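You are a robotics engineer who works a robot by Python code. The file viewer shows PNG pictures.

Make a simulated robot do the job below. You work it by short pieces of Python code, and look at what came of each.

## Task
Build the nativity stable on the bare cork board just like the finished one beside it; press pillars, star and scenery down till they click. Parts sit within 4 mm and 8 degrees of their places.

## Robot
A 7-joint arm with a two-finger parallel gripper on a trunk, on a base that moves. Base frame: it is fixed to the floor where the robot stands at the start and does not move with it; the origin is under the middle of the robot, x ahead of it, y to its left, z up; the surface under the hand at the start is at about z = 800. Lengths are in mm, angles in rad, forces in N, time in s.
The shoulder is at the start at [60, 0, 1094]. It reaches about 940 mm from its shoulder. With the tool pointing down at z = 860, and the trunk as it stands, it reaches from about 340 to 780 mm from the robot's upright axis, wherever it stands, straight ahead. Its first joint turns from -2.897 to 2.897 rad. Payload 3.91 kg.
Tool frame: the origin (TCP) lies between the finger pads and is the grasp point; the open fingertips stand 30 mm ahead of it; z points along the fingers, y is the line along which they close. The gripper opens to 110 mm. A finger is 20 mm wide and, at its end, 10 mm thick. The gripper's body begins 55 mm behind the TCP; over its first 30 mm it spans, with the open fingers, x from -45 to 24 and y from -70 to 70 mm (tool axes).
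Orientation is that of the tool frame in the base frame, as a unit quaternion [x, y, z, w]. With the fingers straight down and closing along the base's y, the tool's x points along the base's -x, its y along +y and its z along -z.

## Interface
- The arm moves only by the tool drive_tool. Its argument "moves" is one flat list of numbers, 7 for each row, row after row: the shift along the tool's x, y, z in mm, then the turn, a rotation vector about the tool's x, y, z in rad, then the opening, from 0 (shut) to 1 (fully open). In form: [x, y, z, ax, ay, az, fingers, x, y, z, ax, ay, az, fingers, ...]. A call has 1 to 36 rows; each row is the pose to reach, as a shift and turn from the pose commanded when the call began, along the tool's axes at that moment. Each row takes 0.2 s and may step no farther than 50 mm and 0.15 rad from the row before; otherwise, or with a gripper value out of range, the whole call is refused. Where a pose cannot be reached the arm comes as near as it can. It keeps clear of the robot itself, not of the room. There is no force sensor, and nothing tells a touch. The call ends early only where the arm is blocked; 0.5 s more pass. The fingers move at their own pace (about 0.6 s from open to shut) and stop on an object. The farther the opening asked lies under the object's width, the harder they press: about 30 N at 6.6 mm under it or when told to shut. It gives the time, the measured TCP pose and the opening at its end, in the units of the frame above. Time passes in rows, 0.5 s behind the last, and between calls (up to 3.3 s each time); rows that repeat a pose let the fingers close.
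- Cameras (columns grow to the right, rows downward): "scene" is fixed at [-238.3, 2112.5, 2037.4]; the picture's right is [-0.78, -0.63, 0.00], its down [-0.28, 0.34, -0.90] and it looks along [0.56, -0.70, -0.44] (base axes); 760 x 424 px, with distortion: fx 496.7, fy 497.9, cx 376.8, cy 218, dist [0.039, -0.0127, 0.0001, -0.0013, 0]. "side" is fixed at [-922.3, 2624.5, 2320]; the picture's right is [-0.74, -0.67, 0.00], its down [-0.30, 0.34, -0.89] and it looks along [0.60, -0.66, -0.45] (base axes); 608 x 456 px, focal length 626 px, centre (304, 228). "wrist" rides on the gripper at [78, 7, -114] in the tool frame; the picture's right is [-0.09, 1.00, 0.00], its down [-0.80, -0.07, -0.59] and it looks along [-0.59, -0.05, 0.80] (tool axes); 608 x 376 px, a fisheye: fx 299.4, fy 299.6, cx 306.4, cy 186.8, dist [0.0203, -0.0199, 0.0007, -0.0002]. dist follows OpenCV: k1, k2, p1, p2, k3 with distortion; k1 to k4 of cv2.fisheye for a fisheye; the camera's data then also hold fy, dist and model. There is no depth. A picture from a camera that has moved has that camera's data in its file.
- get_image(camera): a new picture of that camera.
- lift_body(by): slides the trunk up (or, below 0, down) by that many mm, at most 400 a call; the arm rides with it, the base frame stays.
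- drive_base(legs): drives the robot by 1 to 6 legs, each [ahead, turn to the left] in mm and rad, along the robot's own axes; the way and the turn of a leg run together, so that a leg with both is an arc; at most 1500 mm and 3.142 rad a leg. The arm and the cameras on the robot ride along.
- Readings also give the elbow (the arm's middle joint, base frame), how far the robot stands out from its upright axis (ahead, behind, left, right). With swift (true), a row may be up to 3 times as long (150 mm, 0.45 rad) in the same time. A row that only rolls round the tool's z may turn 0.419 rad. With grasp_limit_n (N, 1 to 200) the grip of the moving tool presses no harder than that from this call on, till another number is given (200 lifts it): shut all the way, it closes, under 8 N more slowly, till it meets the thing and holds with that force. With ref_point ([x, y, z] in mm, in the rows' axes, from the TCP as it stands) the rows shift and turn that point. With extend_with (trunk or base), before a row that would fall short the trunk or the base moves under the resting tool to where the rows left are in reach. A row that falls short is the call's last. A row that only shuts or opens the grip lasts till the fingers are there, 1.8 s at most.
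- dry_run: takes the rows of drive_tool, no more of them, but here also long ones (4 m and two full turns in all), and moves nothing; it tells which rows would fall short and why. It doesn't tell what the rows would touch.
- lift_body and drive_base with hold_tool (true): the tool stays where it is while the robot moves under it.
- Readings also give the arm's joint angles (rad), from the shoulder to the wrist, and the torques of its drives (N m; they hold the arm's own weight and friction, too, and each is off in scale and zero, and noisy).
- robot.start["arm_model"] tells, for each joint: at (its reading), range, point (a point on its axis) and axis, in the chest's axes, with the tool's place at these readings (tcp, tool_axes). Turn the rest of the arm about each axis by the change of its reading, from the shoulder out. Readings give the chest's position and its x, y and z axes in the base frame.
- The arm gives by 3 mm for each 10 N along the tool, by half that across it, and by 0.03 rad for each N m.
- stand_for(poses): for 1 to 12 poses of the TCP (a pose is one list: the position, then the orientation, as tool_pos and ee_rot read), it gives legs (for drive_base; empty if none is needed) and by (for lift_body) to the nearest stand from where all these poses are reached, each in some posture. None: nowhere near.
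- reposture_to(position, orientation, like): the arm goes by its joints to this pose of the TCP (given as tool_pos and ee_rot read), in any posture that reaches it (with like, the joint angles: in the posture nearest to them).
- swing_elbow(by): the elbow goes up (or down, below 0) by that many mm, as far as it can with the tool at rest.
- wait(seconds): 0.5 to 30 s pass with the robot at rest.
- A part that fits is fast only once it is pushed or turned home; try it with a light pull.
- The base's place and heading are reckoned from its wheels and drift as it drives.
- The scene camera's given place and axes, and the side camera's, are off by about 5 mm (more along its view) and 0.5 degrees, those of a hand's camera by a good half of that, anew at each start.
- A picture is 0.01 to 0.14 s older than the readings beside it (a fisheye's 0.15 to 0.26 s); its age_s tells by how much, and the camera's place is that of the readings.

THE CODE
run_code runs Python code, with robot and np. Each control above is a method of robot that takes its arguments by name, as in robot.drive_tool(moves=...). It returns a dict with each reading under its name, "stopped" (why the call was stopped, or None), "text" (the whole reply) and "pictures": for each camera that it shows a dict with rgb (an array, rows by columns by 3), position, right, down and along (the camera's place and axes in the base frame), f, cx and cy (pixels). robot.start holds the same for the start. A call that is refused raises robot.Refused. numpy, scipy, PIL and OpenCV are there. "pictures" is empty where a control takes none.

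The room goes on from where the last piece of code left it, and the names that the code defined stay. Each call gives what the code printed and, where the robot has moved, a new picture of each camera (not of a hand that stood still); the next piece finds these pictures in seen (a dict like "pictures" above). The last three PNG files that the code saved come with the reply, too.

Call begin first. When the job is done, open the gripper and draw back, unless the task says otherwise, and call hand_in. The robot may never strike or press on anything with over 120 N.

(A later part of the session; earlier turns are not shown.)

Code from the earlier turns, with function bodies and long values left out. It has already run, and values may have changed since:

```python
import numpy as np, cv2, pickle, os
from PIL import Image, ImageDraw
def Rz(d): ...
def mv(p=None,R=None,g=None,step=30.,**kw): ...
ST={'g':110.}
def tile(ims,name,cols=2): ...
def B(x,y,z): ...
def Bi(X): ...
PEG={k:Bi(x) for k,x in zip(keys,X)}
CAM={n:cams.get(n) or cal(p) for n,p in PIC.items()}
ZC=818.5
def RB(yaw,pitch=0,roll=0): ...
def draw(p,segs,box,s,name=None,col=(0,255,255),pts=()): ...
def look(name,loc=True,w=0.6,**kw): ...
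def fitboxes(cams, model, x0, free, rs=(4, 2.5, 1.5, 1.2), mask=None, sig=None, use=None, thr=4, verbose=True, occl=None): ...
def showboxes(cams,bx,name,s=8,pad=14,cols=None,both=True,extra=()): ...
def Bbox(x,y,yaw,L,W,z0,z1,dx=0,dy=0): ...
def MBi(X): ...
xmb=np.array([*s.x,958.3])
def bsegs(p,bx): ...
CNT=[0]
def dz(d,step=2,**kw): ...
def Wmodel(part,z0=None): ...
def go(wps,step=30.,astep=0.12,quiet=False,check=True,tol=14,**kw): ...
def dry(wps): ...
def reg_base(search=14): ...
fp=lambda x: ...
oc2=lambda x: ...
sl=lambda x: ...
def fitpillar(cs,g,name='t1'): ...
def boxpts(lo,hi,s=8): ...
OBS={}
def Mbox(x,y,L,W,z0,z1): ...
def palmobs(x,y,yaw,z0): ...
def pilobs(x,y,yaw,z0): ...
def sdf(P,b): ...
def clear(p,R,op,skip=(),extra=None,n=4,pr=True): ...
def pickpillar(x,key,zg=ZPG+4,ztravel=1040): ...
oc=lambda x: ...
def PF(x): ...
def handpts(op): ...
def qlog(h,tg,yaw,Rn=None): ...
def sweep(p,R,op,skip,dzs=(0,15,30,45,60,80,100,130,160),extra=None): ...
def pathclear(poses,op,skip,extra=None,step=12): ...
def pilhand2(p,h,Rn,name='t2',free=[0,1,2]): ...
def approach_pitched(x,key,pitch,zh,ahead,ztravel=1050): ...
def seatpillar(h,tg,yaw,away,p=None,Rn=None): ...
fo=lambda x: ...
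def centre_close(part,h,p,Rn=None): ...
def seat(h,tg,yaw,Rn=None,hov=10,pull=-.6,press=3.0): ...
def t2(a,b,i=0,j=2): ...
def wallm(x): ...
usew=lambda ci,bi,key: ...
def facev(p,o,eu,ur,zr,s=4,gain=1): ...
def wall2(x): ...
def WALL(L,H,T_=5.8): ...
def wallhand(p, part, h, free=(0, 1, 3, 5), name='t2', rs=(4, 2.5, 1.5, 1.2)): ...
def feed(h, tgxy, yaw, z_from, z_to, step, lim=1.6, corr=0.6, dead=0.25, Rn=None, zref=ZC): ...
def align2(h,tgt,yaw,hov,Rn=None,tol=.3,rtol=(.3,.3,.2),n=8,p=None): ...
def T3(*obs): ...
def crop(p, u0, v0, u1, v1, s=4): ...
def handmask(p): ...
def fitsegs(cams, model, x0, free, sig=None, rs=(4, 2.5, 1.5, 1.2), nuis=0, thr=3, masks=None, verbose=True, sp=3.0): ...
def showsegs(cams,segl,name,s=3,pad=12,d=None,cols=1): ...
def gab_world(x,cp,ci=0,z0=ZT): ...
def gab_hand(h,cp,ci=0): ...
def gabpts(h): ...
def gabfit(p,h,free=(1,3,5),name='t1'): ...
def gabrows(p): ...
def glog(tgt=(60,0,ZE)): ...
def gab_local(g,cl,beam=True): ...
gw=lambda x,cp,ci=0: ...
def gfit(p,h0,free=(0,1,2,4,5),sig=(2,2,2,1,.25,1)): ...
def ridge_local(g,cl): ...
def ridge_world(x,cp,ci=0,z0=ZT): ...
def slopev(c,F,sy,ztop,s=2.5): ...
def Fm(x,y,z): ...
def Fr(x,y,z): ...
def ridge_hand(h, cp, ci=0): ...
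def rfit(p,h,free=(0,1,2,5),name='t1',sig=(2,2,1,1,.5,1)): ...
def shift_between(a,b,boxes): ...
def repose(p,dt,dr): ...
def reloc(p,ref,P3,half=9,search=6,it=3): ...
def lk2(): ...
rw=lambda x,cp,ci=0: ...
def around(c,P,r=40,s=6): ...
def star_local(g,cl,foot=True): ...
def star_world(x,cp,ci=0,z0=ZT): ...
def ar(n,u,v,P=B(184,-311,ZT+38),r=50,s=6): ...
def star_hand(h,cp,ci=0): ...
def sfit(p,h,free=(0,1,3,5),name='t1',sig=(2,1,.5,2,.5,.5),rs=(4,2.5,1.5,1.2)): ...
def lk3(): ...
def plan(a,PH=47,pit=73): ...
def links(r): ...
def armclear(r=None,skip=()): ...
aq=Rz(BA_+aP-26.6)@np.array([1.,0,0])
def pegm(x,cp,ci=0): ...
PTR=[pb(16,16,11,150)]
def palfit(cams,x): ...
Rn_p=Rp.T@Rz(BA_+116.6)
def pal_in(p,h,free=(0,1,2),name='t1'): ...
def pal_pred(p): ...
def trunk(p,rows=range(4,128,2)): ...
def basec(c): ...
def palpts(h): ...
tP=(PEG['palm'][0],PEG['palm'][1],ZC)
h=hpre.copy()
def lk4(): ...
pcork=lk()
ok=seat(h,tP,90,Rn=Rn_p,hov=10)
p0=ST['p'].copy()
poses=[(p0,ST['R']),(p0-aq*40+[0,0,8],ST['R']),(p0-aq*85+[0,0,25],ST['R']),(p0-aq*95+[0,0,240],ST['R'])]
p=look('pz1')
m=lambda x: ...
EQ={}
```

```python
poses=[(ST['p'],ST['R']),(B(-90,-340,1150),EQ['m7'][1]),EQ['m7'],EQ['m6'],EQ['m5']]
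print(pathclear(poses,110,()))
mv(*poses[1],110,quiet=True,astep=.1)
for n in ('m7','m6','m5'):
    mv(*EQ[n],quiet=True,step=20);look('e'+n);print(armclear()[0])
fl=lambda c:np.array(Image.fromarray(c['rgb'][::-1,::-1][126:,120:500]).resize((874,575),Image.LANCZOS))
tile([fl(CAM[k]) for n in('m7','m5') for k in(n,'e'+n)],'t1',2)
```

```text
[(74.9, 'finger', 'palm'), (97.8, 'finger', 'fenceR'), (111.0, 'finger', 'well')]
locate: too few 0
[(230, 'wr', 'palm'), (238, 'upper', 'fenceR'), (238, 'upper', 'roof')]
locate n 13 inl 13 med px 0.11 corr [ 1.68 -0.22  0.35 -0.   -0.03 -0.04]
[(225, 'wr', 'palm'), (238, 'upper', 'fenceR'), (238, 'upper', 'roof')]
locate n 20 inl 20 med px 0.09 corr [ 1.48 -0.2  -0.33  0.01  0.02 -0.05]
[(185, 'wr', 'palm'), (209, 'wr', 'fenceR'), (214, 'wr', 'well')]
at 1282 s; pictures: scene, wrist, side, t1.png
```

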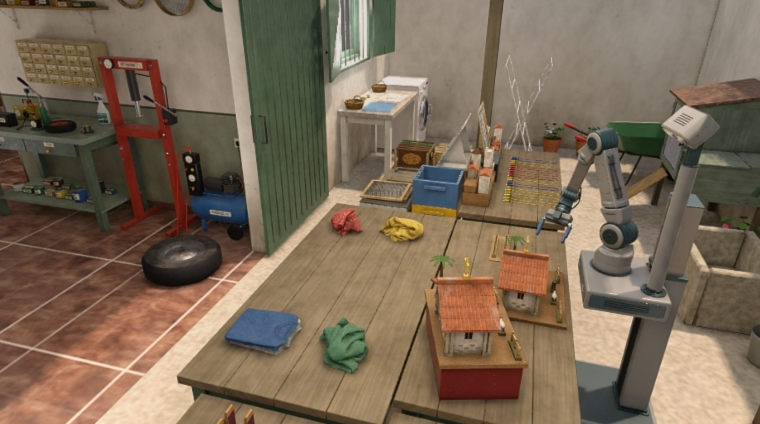

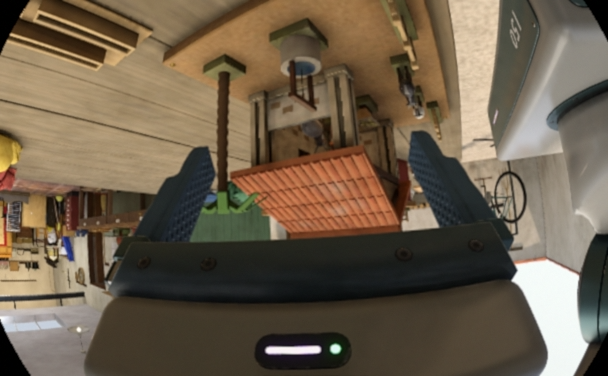

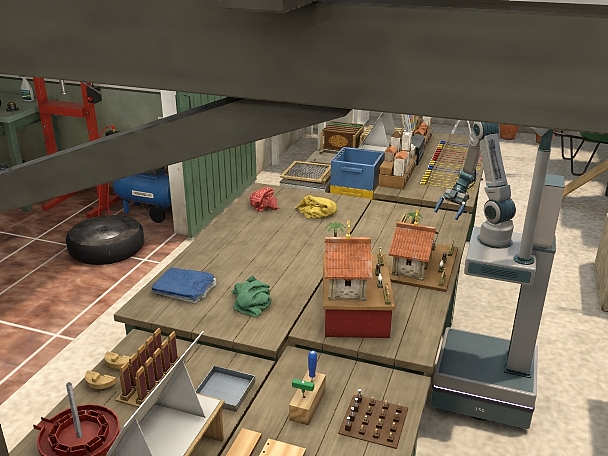

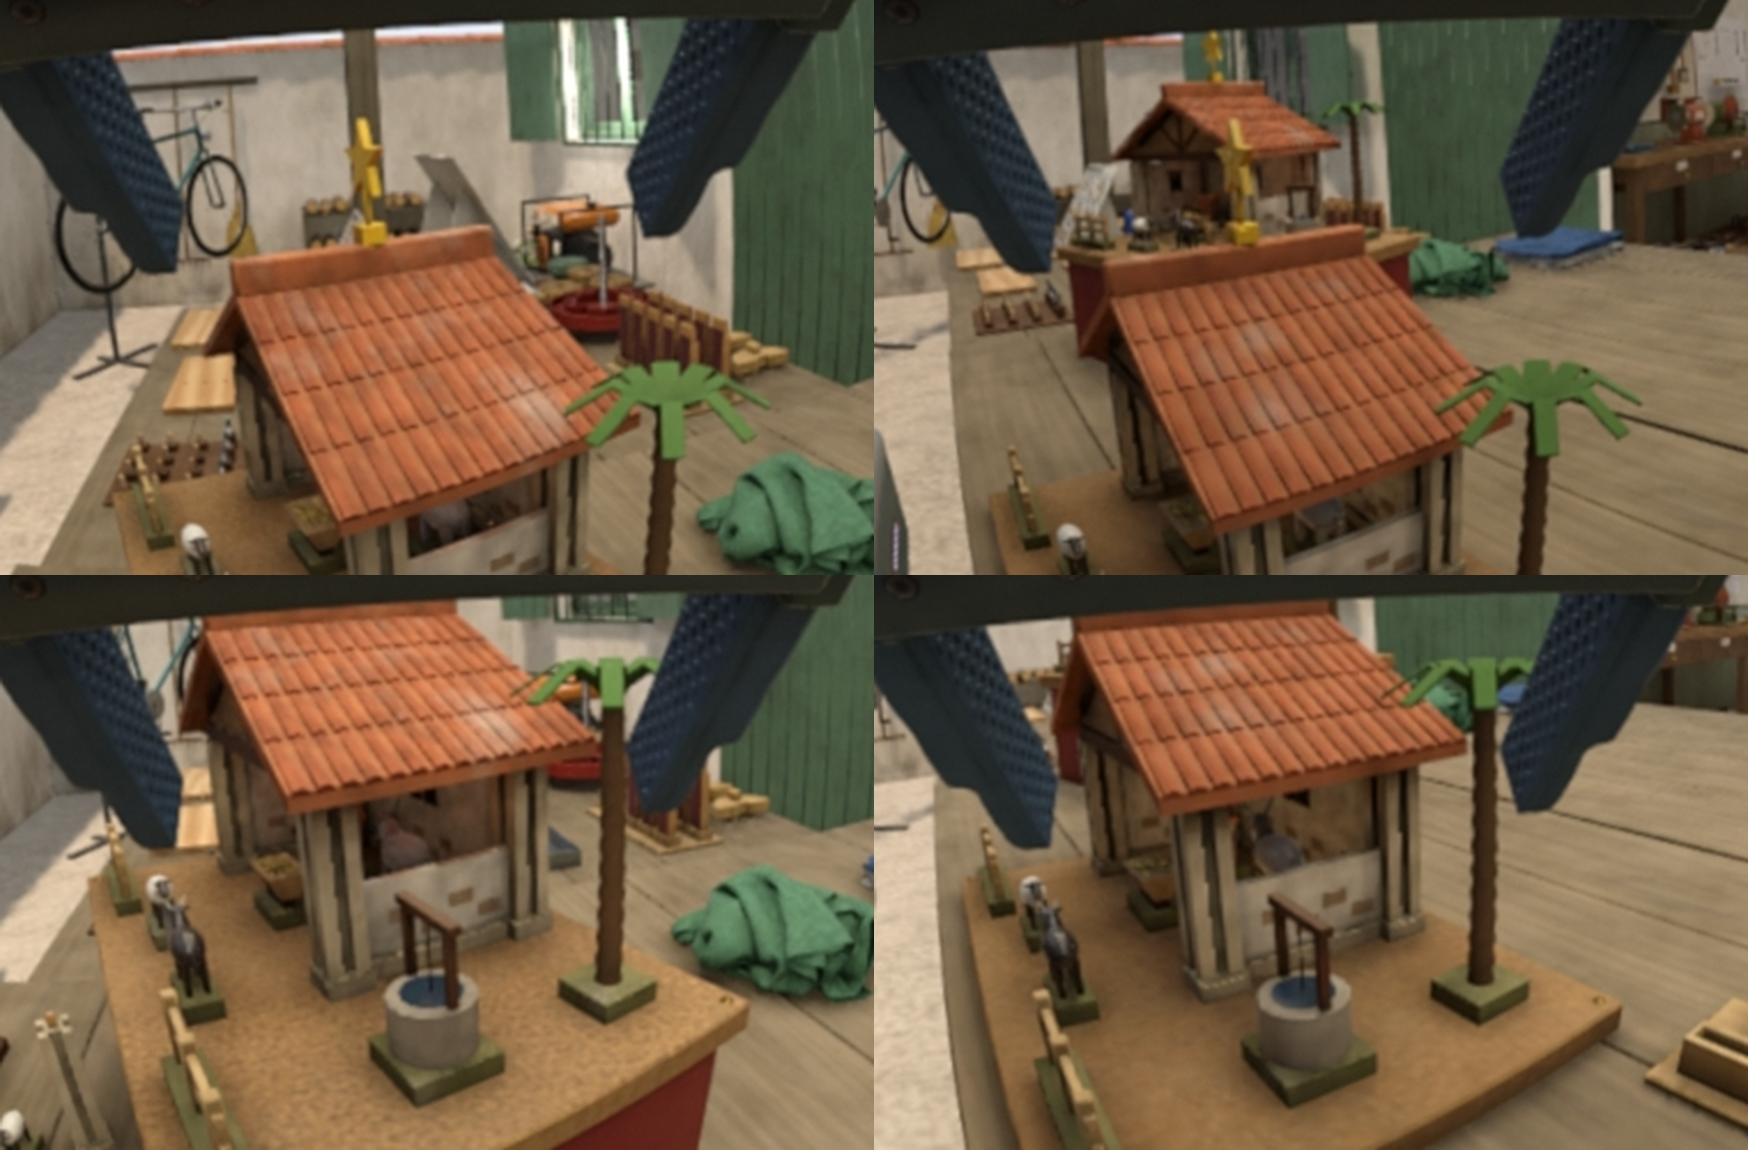

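```python
mv(B(-70,-330,1130),RB(20,-10),quiet=True)
r=robot.drive_base(legs=[[-100,0]]);print(r['stopped'],r['robot x, y, heading']);ST['last']=r
p=reg_base()
for pos,R in [(B(-190,-130,1000),RB(35,-35)),(B(-170,-160,1000),RB(45,-40)),(B(-170,60,1000),RB(-25,-30)),(B(-175,130,1000),RB(-40,-35))]:
    print(Bi(pos),pathclear([(ST['p'],ST['R']),(pos,R)],110,())[:2],dry([(pos,R,None)])[:120])
```

```text
None [-1.6, -1.1, 0.397]
locate n 18 inl 18 med px 0.06 corr [ 3.03 -0.96 -0.63  0.15  0.03 -0.1 ]
Traceback (most recent call last):
  File "code174", line 3, in <module>
    p=reg_base()
  File "code36", line 12, in reg_base
    assert p['nloc']>30
           ^^^^^^^^^^^^
AssertionError
at 1287 s; pictures: scene, wrist, side
```

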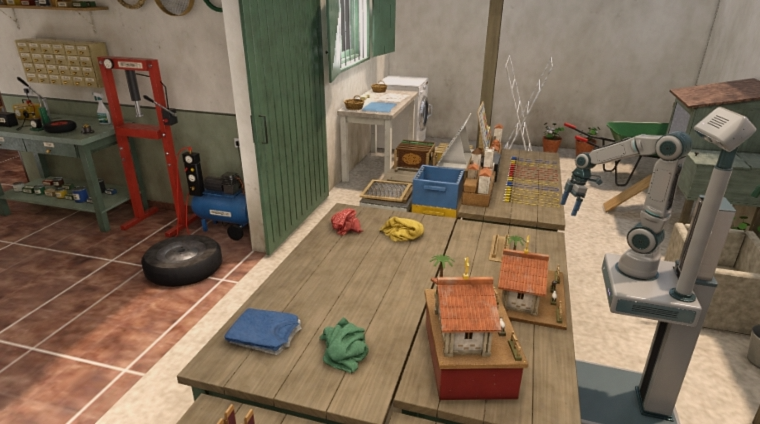

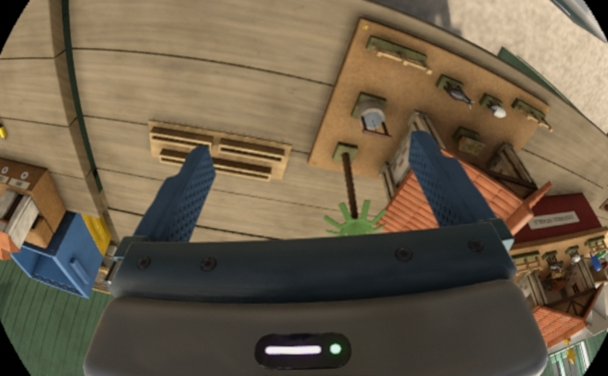

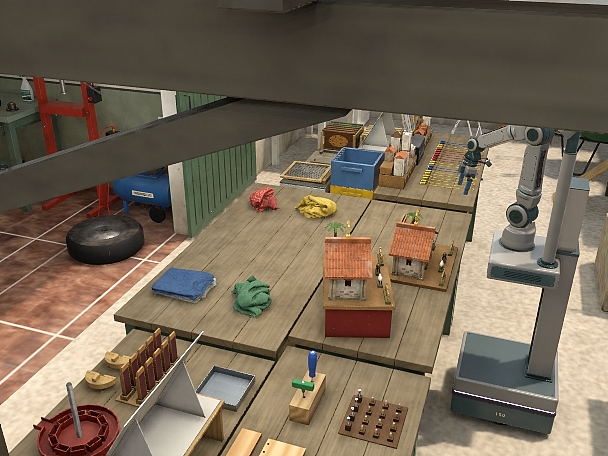

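```python
x,y,hd=ST['last']['robot x, y, heading'];ST['sh']=[x+60*np.cos(hd),y+60*np.sin(hd)];print(Bi(ST['p']))
for pos,R in [(B(-190,-130,1000),RB(35,-35)),(B(-170,-160,1000),RB(45,-40)),(B(-170,60,1000),RB(-25,-30)),(B(-175,130,1000),RB(-40,-35)),(B(-185,190,980),RB(-50,-45))]:
    print(Bi(pos),pathclear([(ST['p'],ST['R']),(pos+[0,0,100],R),(pos,R)],110,())[:2],dry([(pos+[0,0,100],R,None),(pos,R,None)])[:120])
```

```text
[-169.98 -331.14 1129.7 ]
[-190. -130. 1000.] [(55.1, 'finger', 'roof'), (80.3, 'finger', 'gableF')] would fall short: row 1, 2 (row 1: joint 4 at its end (1 is at the shoulder); short by 56.0 mm and 0.14 rad; the last po
[-170. -160. 1000.] [(50.8, 'finger', 'roof'), (74.3, 'finger', 'gableF')] would fall short: row 1, 2 (row 1: joint 4 at its end (1 is at the shoulder); short by 22.0 mm and 0.087 rad; the last p
[-170.   60. 1000.] [(31.5, 'finger', 'roof'), (56.4, 'finger', 'gableF')] every row is in reach
[-175.  130. 1000.] [(40.9, 'finger', 'roof'), (63.6, 'finger', 'gableF')] every row is in reach
[-185.  190.  980.] [(54.8, 'finger', 'roof'), (92.3, 'finger', 'gableF')] every row is in reach
at 1287 s; pictures: scene, wrist, side
```

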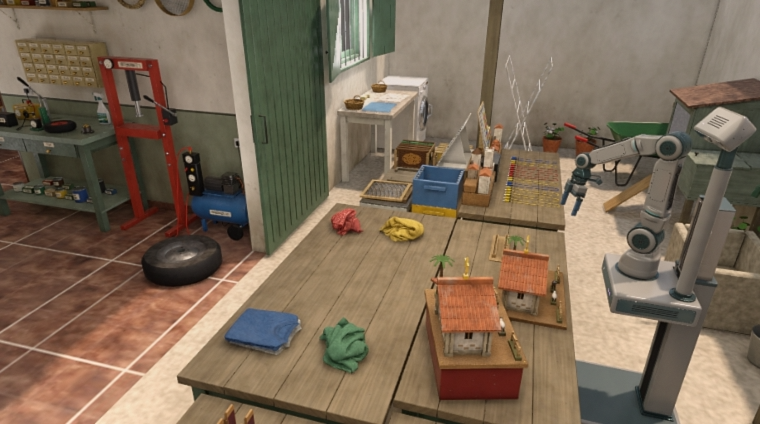

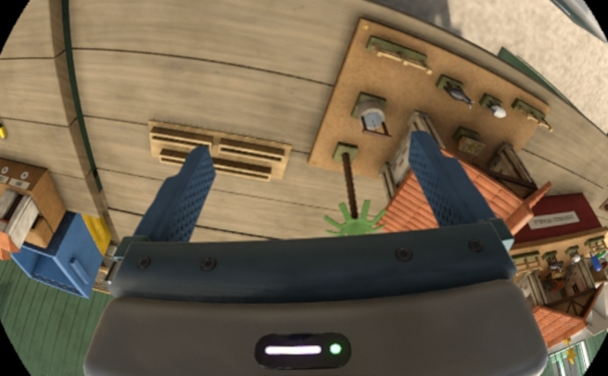

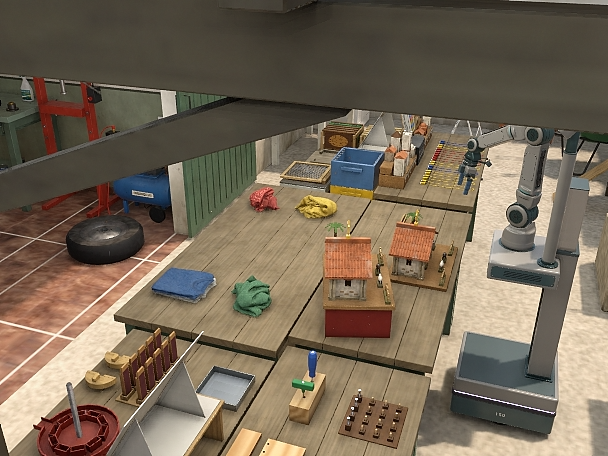

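```python
poses=[(ST['p'],ST['R']),(B(-130,-250,1210),RB(0)),(B(-130,120,1210),RB(-20)),(B(-190,190,1120),RB(-48,-40)),(B(-190,185,975),RB(-48,-45))]
pcx=pathclear(poses,110,());s=dry([(a,b,None) for a,b in poses[1:]]);print(pcx,s)
if 'every row' in s and pcx[0][0]>50:
    for a,b in poses[1:]: mv(a,b,quiet=True,step=25)
    print(armclear());p=look('fin1')
    Image.fromarray(p['rgb'][::-1,::-1][126:,90:520]).resize((1290,750),Image.LANCZOS).save('t1.png')
```

```text
[(67.9, 'finger', 'roof'), (96.9, 'finger', 'fenceL'), (97.8, 'finger', 'gableF')] every row is in reach
([(175, 'wr', 'roof'), (193, 'wr', 'fenceL'), (199, 'wr', 'gableF')], array([-283.17,   41.6 , 1367.24]), array([-287.54,  292.65, 1120.46]), array([-0.9 , -0.84,  0.37]))
locate n 13 inl 13 med px 0.16 corr [ 2.35 -0.06  0.34  0.04 -0.04 -0.01]
at 1296 s; pictures: scene, wrist, side, t1.png
```

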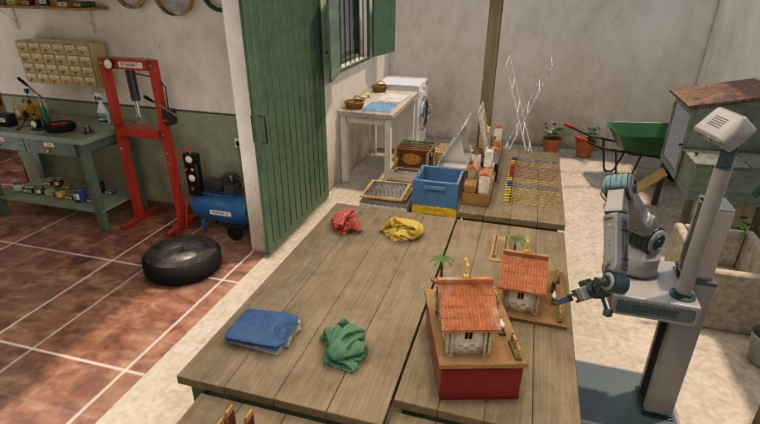

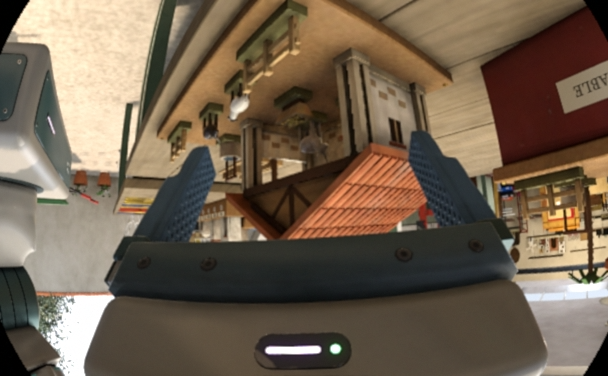

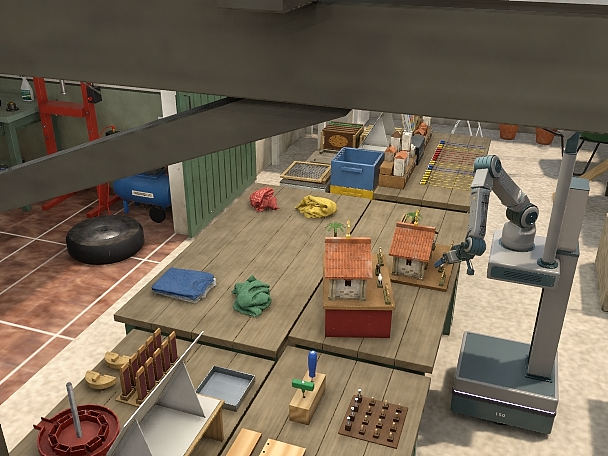

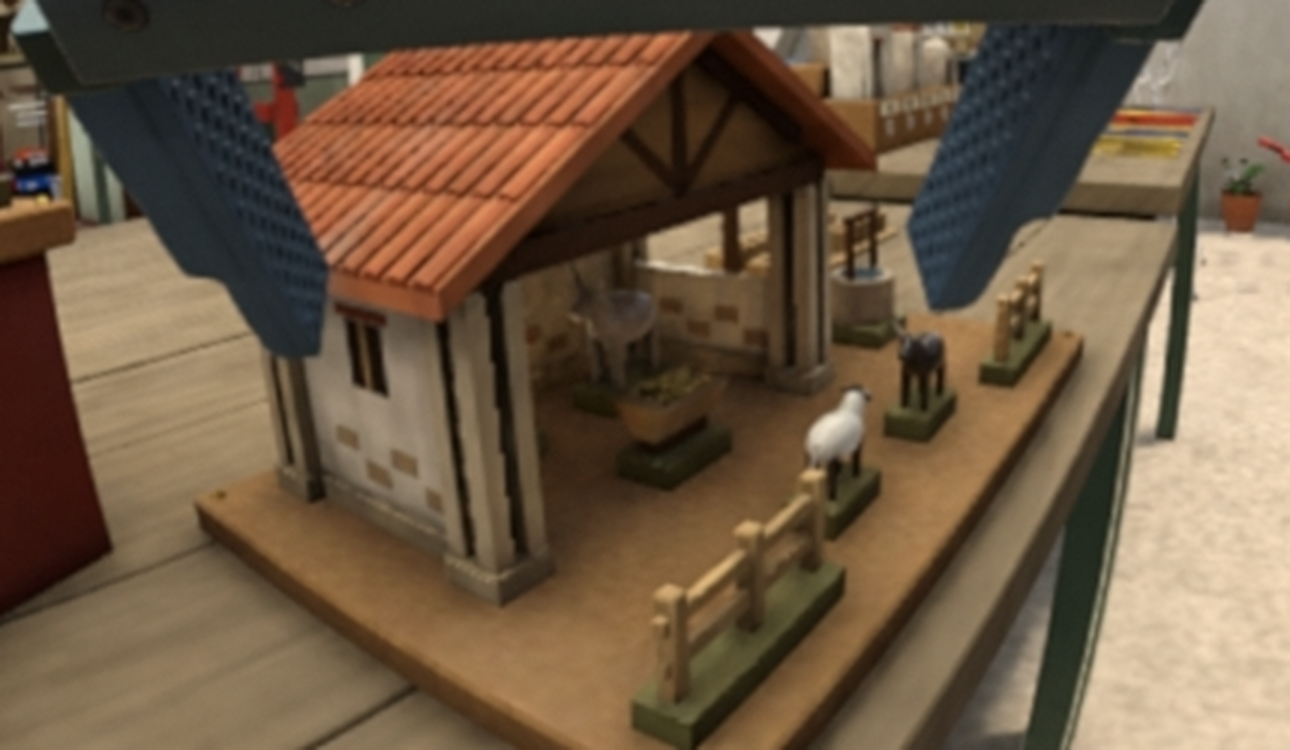

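```python
bx=[Bbox(*PEG[k][:2],90,L,W,ZC,ZC+11) for k,L,W in(('sheep',42,22),('fenceL',90,20),('fenceR',90,20))]
im=draw(p,bsegs(p,bx),(150,0,320,160),7);Image.fromarray(im[::-1,::-1]).save('t1.png')
poses=[(ST['p'],ST['R']),(B(-200,195,1120),RB(-48,-40)),(B(-190,170,1240),RB(0))]
s=dry([(a,b,None) for a,b in poses[1:]]);print(pathclear(poses,110,()),s)
if 'every row' in s:
    for a,b in poses[1:]: mv(a,b,110,quiet=True,step=25)
r=robot.wait(seconds=2);print(r['opening'],Bi(ST['p']),armclear()[0])
```

```text
[(67.9, 'finger', 'roof'), (96.9, 'finger', 'fenceL'), (97.8, 'finger', 'gableF')] every row is in reach
110.0 [-190.  170. 1240.] [(298, 'wr', 'star'), (309, 'upper', 'fenceR'), (319, 'upper', 'goat')]
at 1302 s; pictures: scene, wrist, side, t1.png
```

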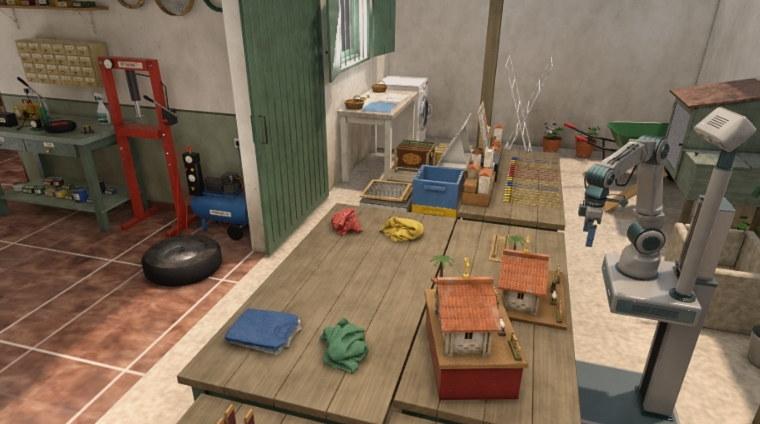

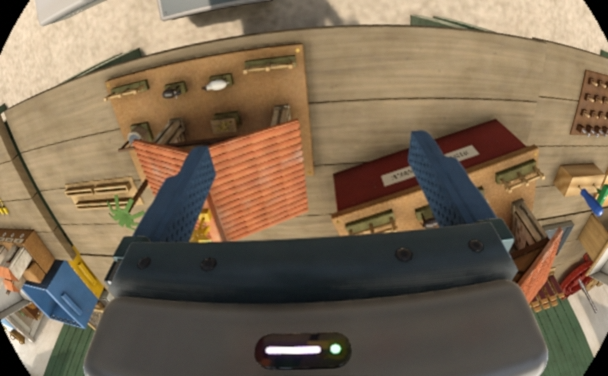

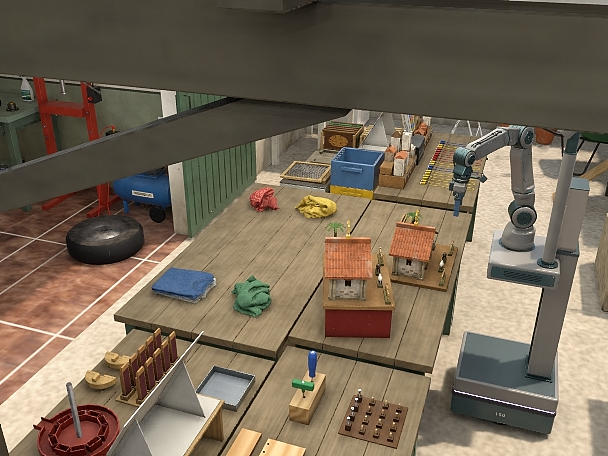

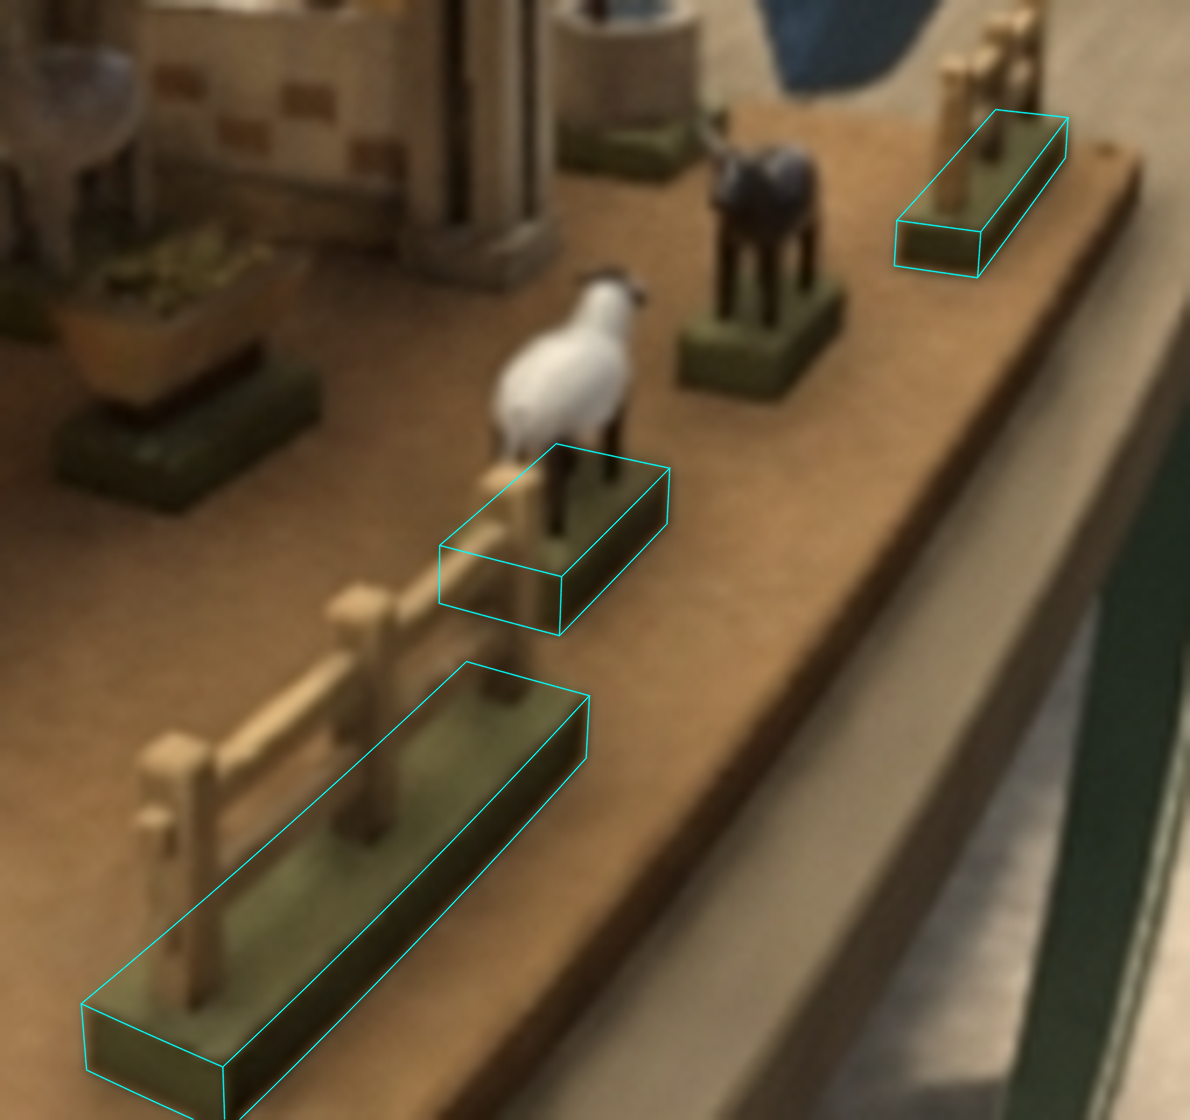

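Request:
hand_in()

```text
Handed in.
```

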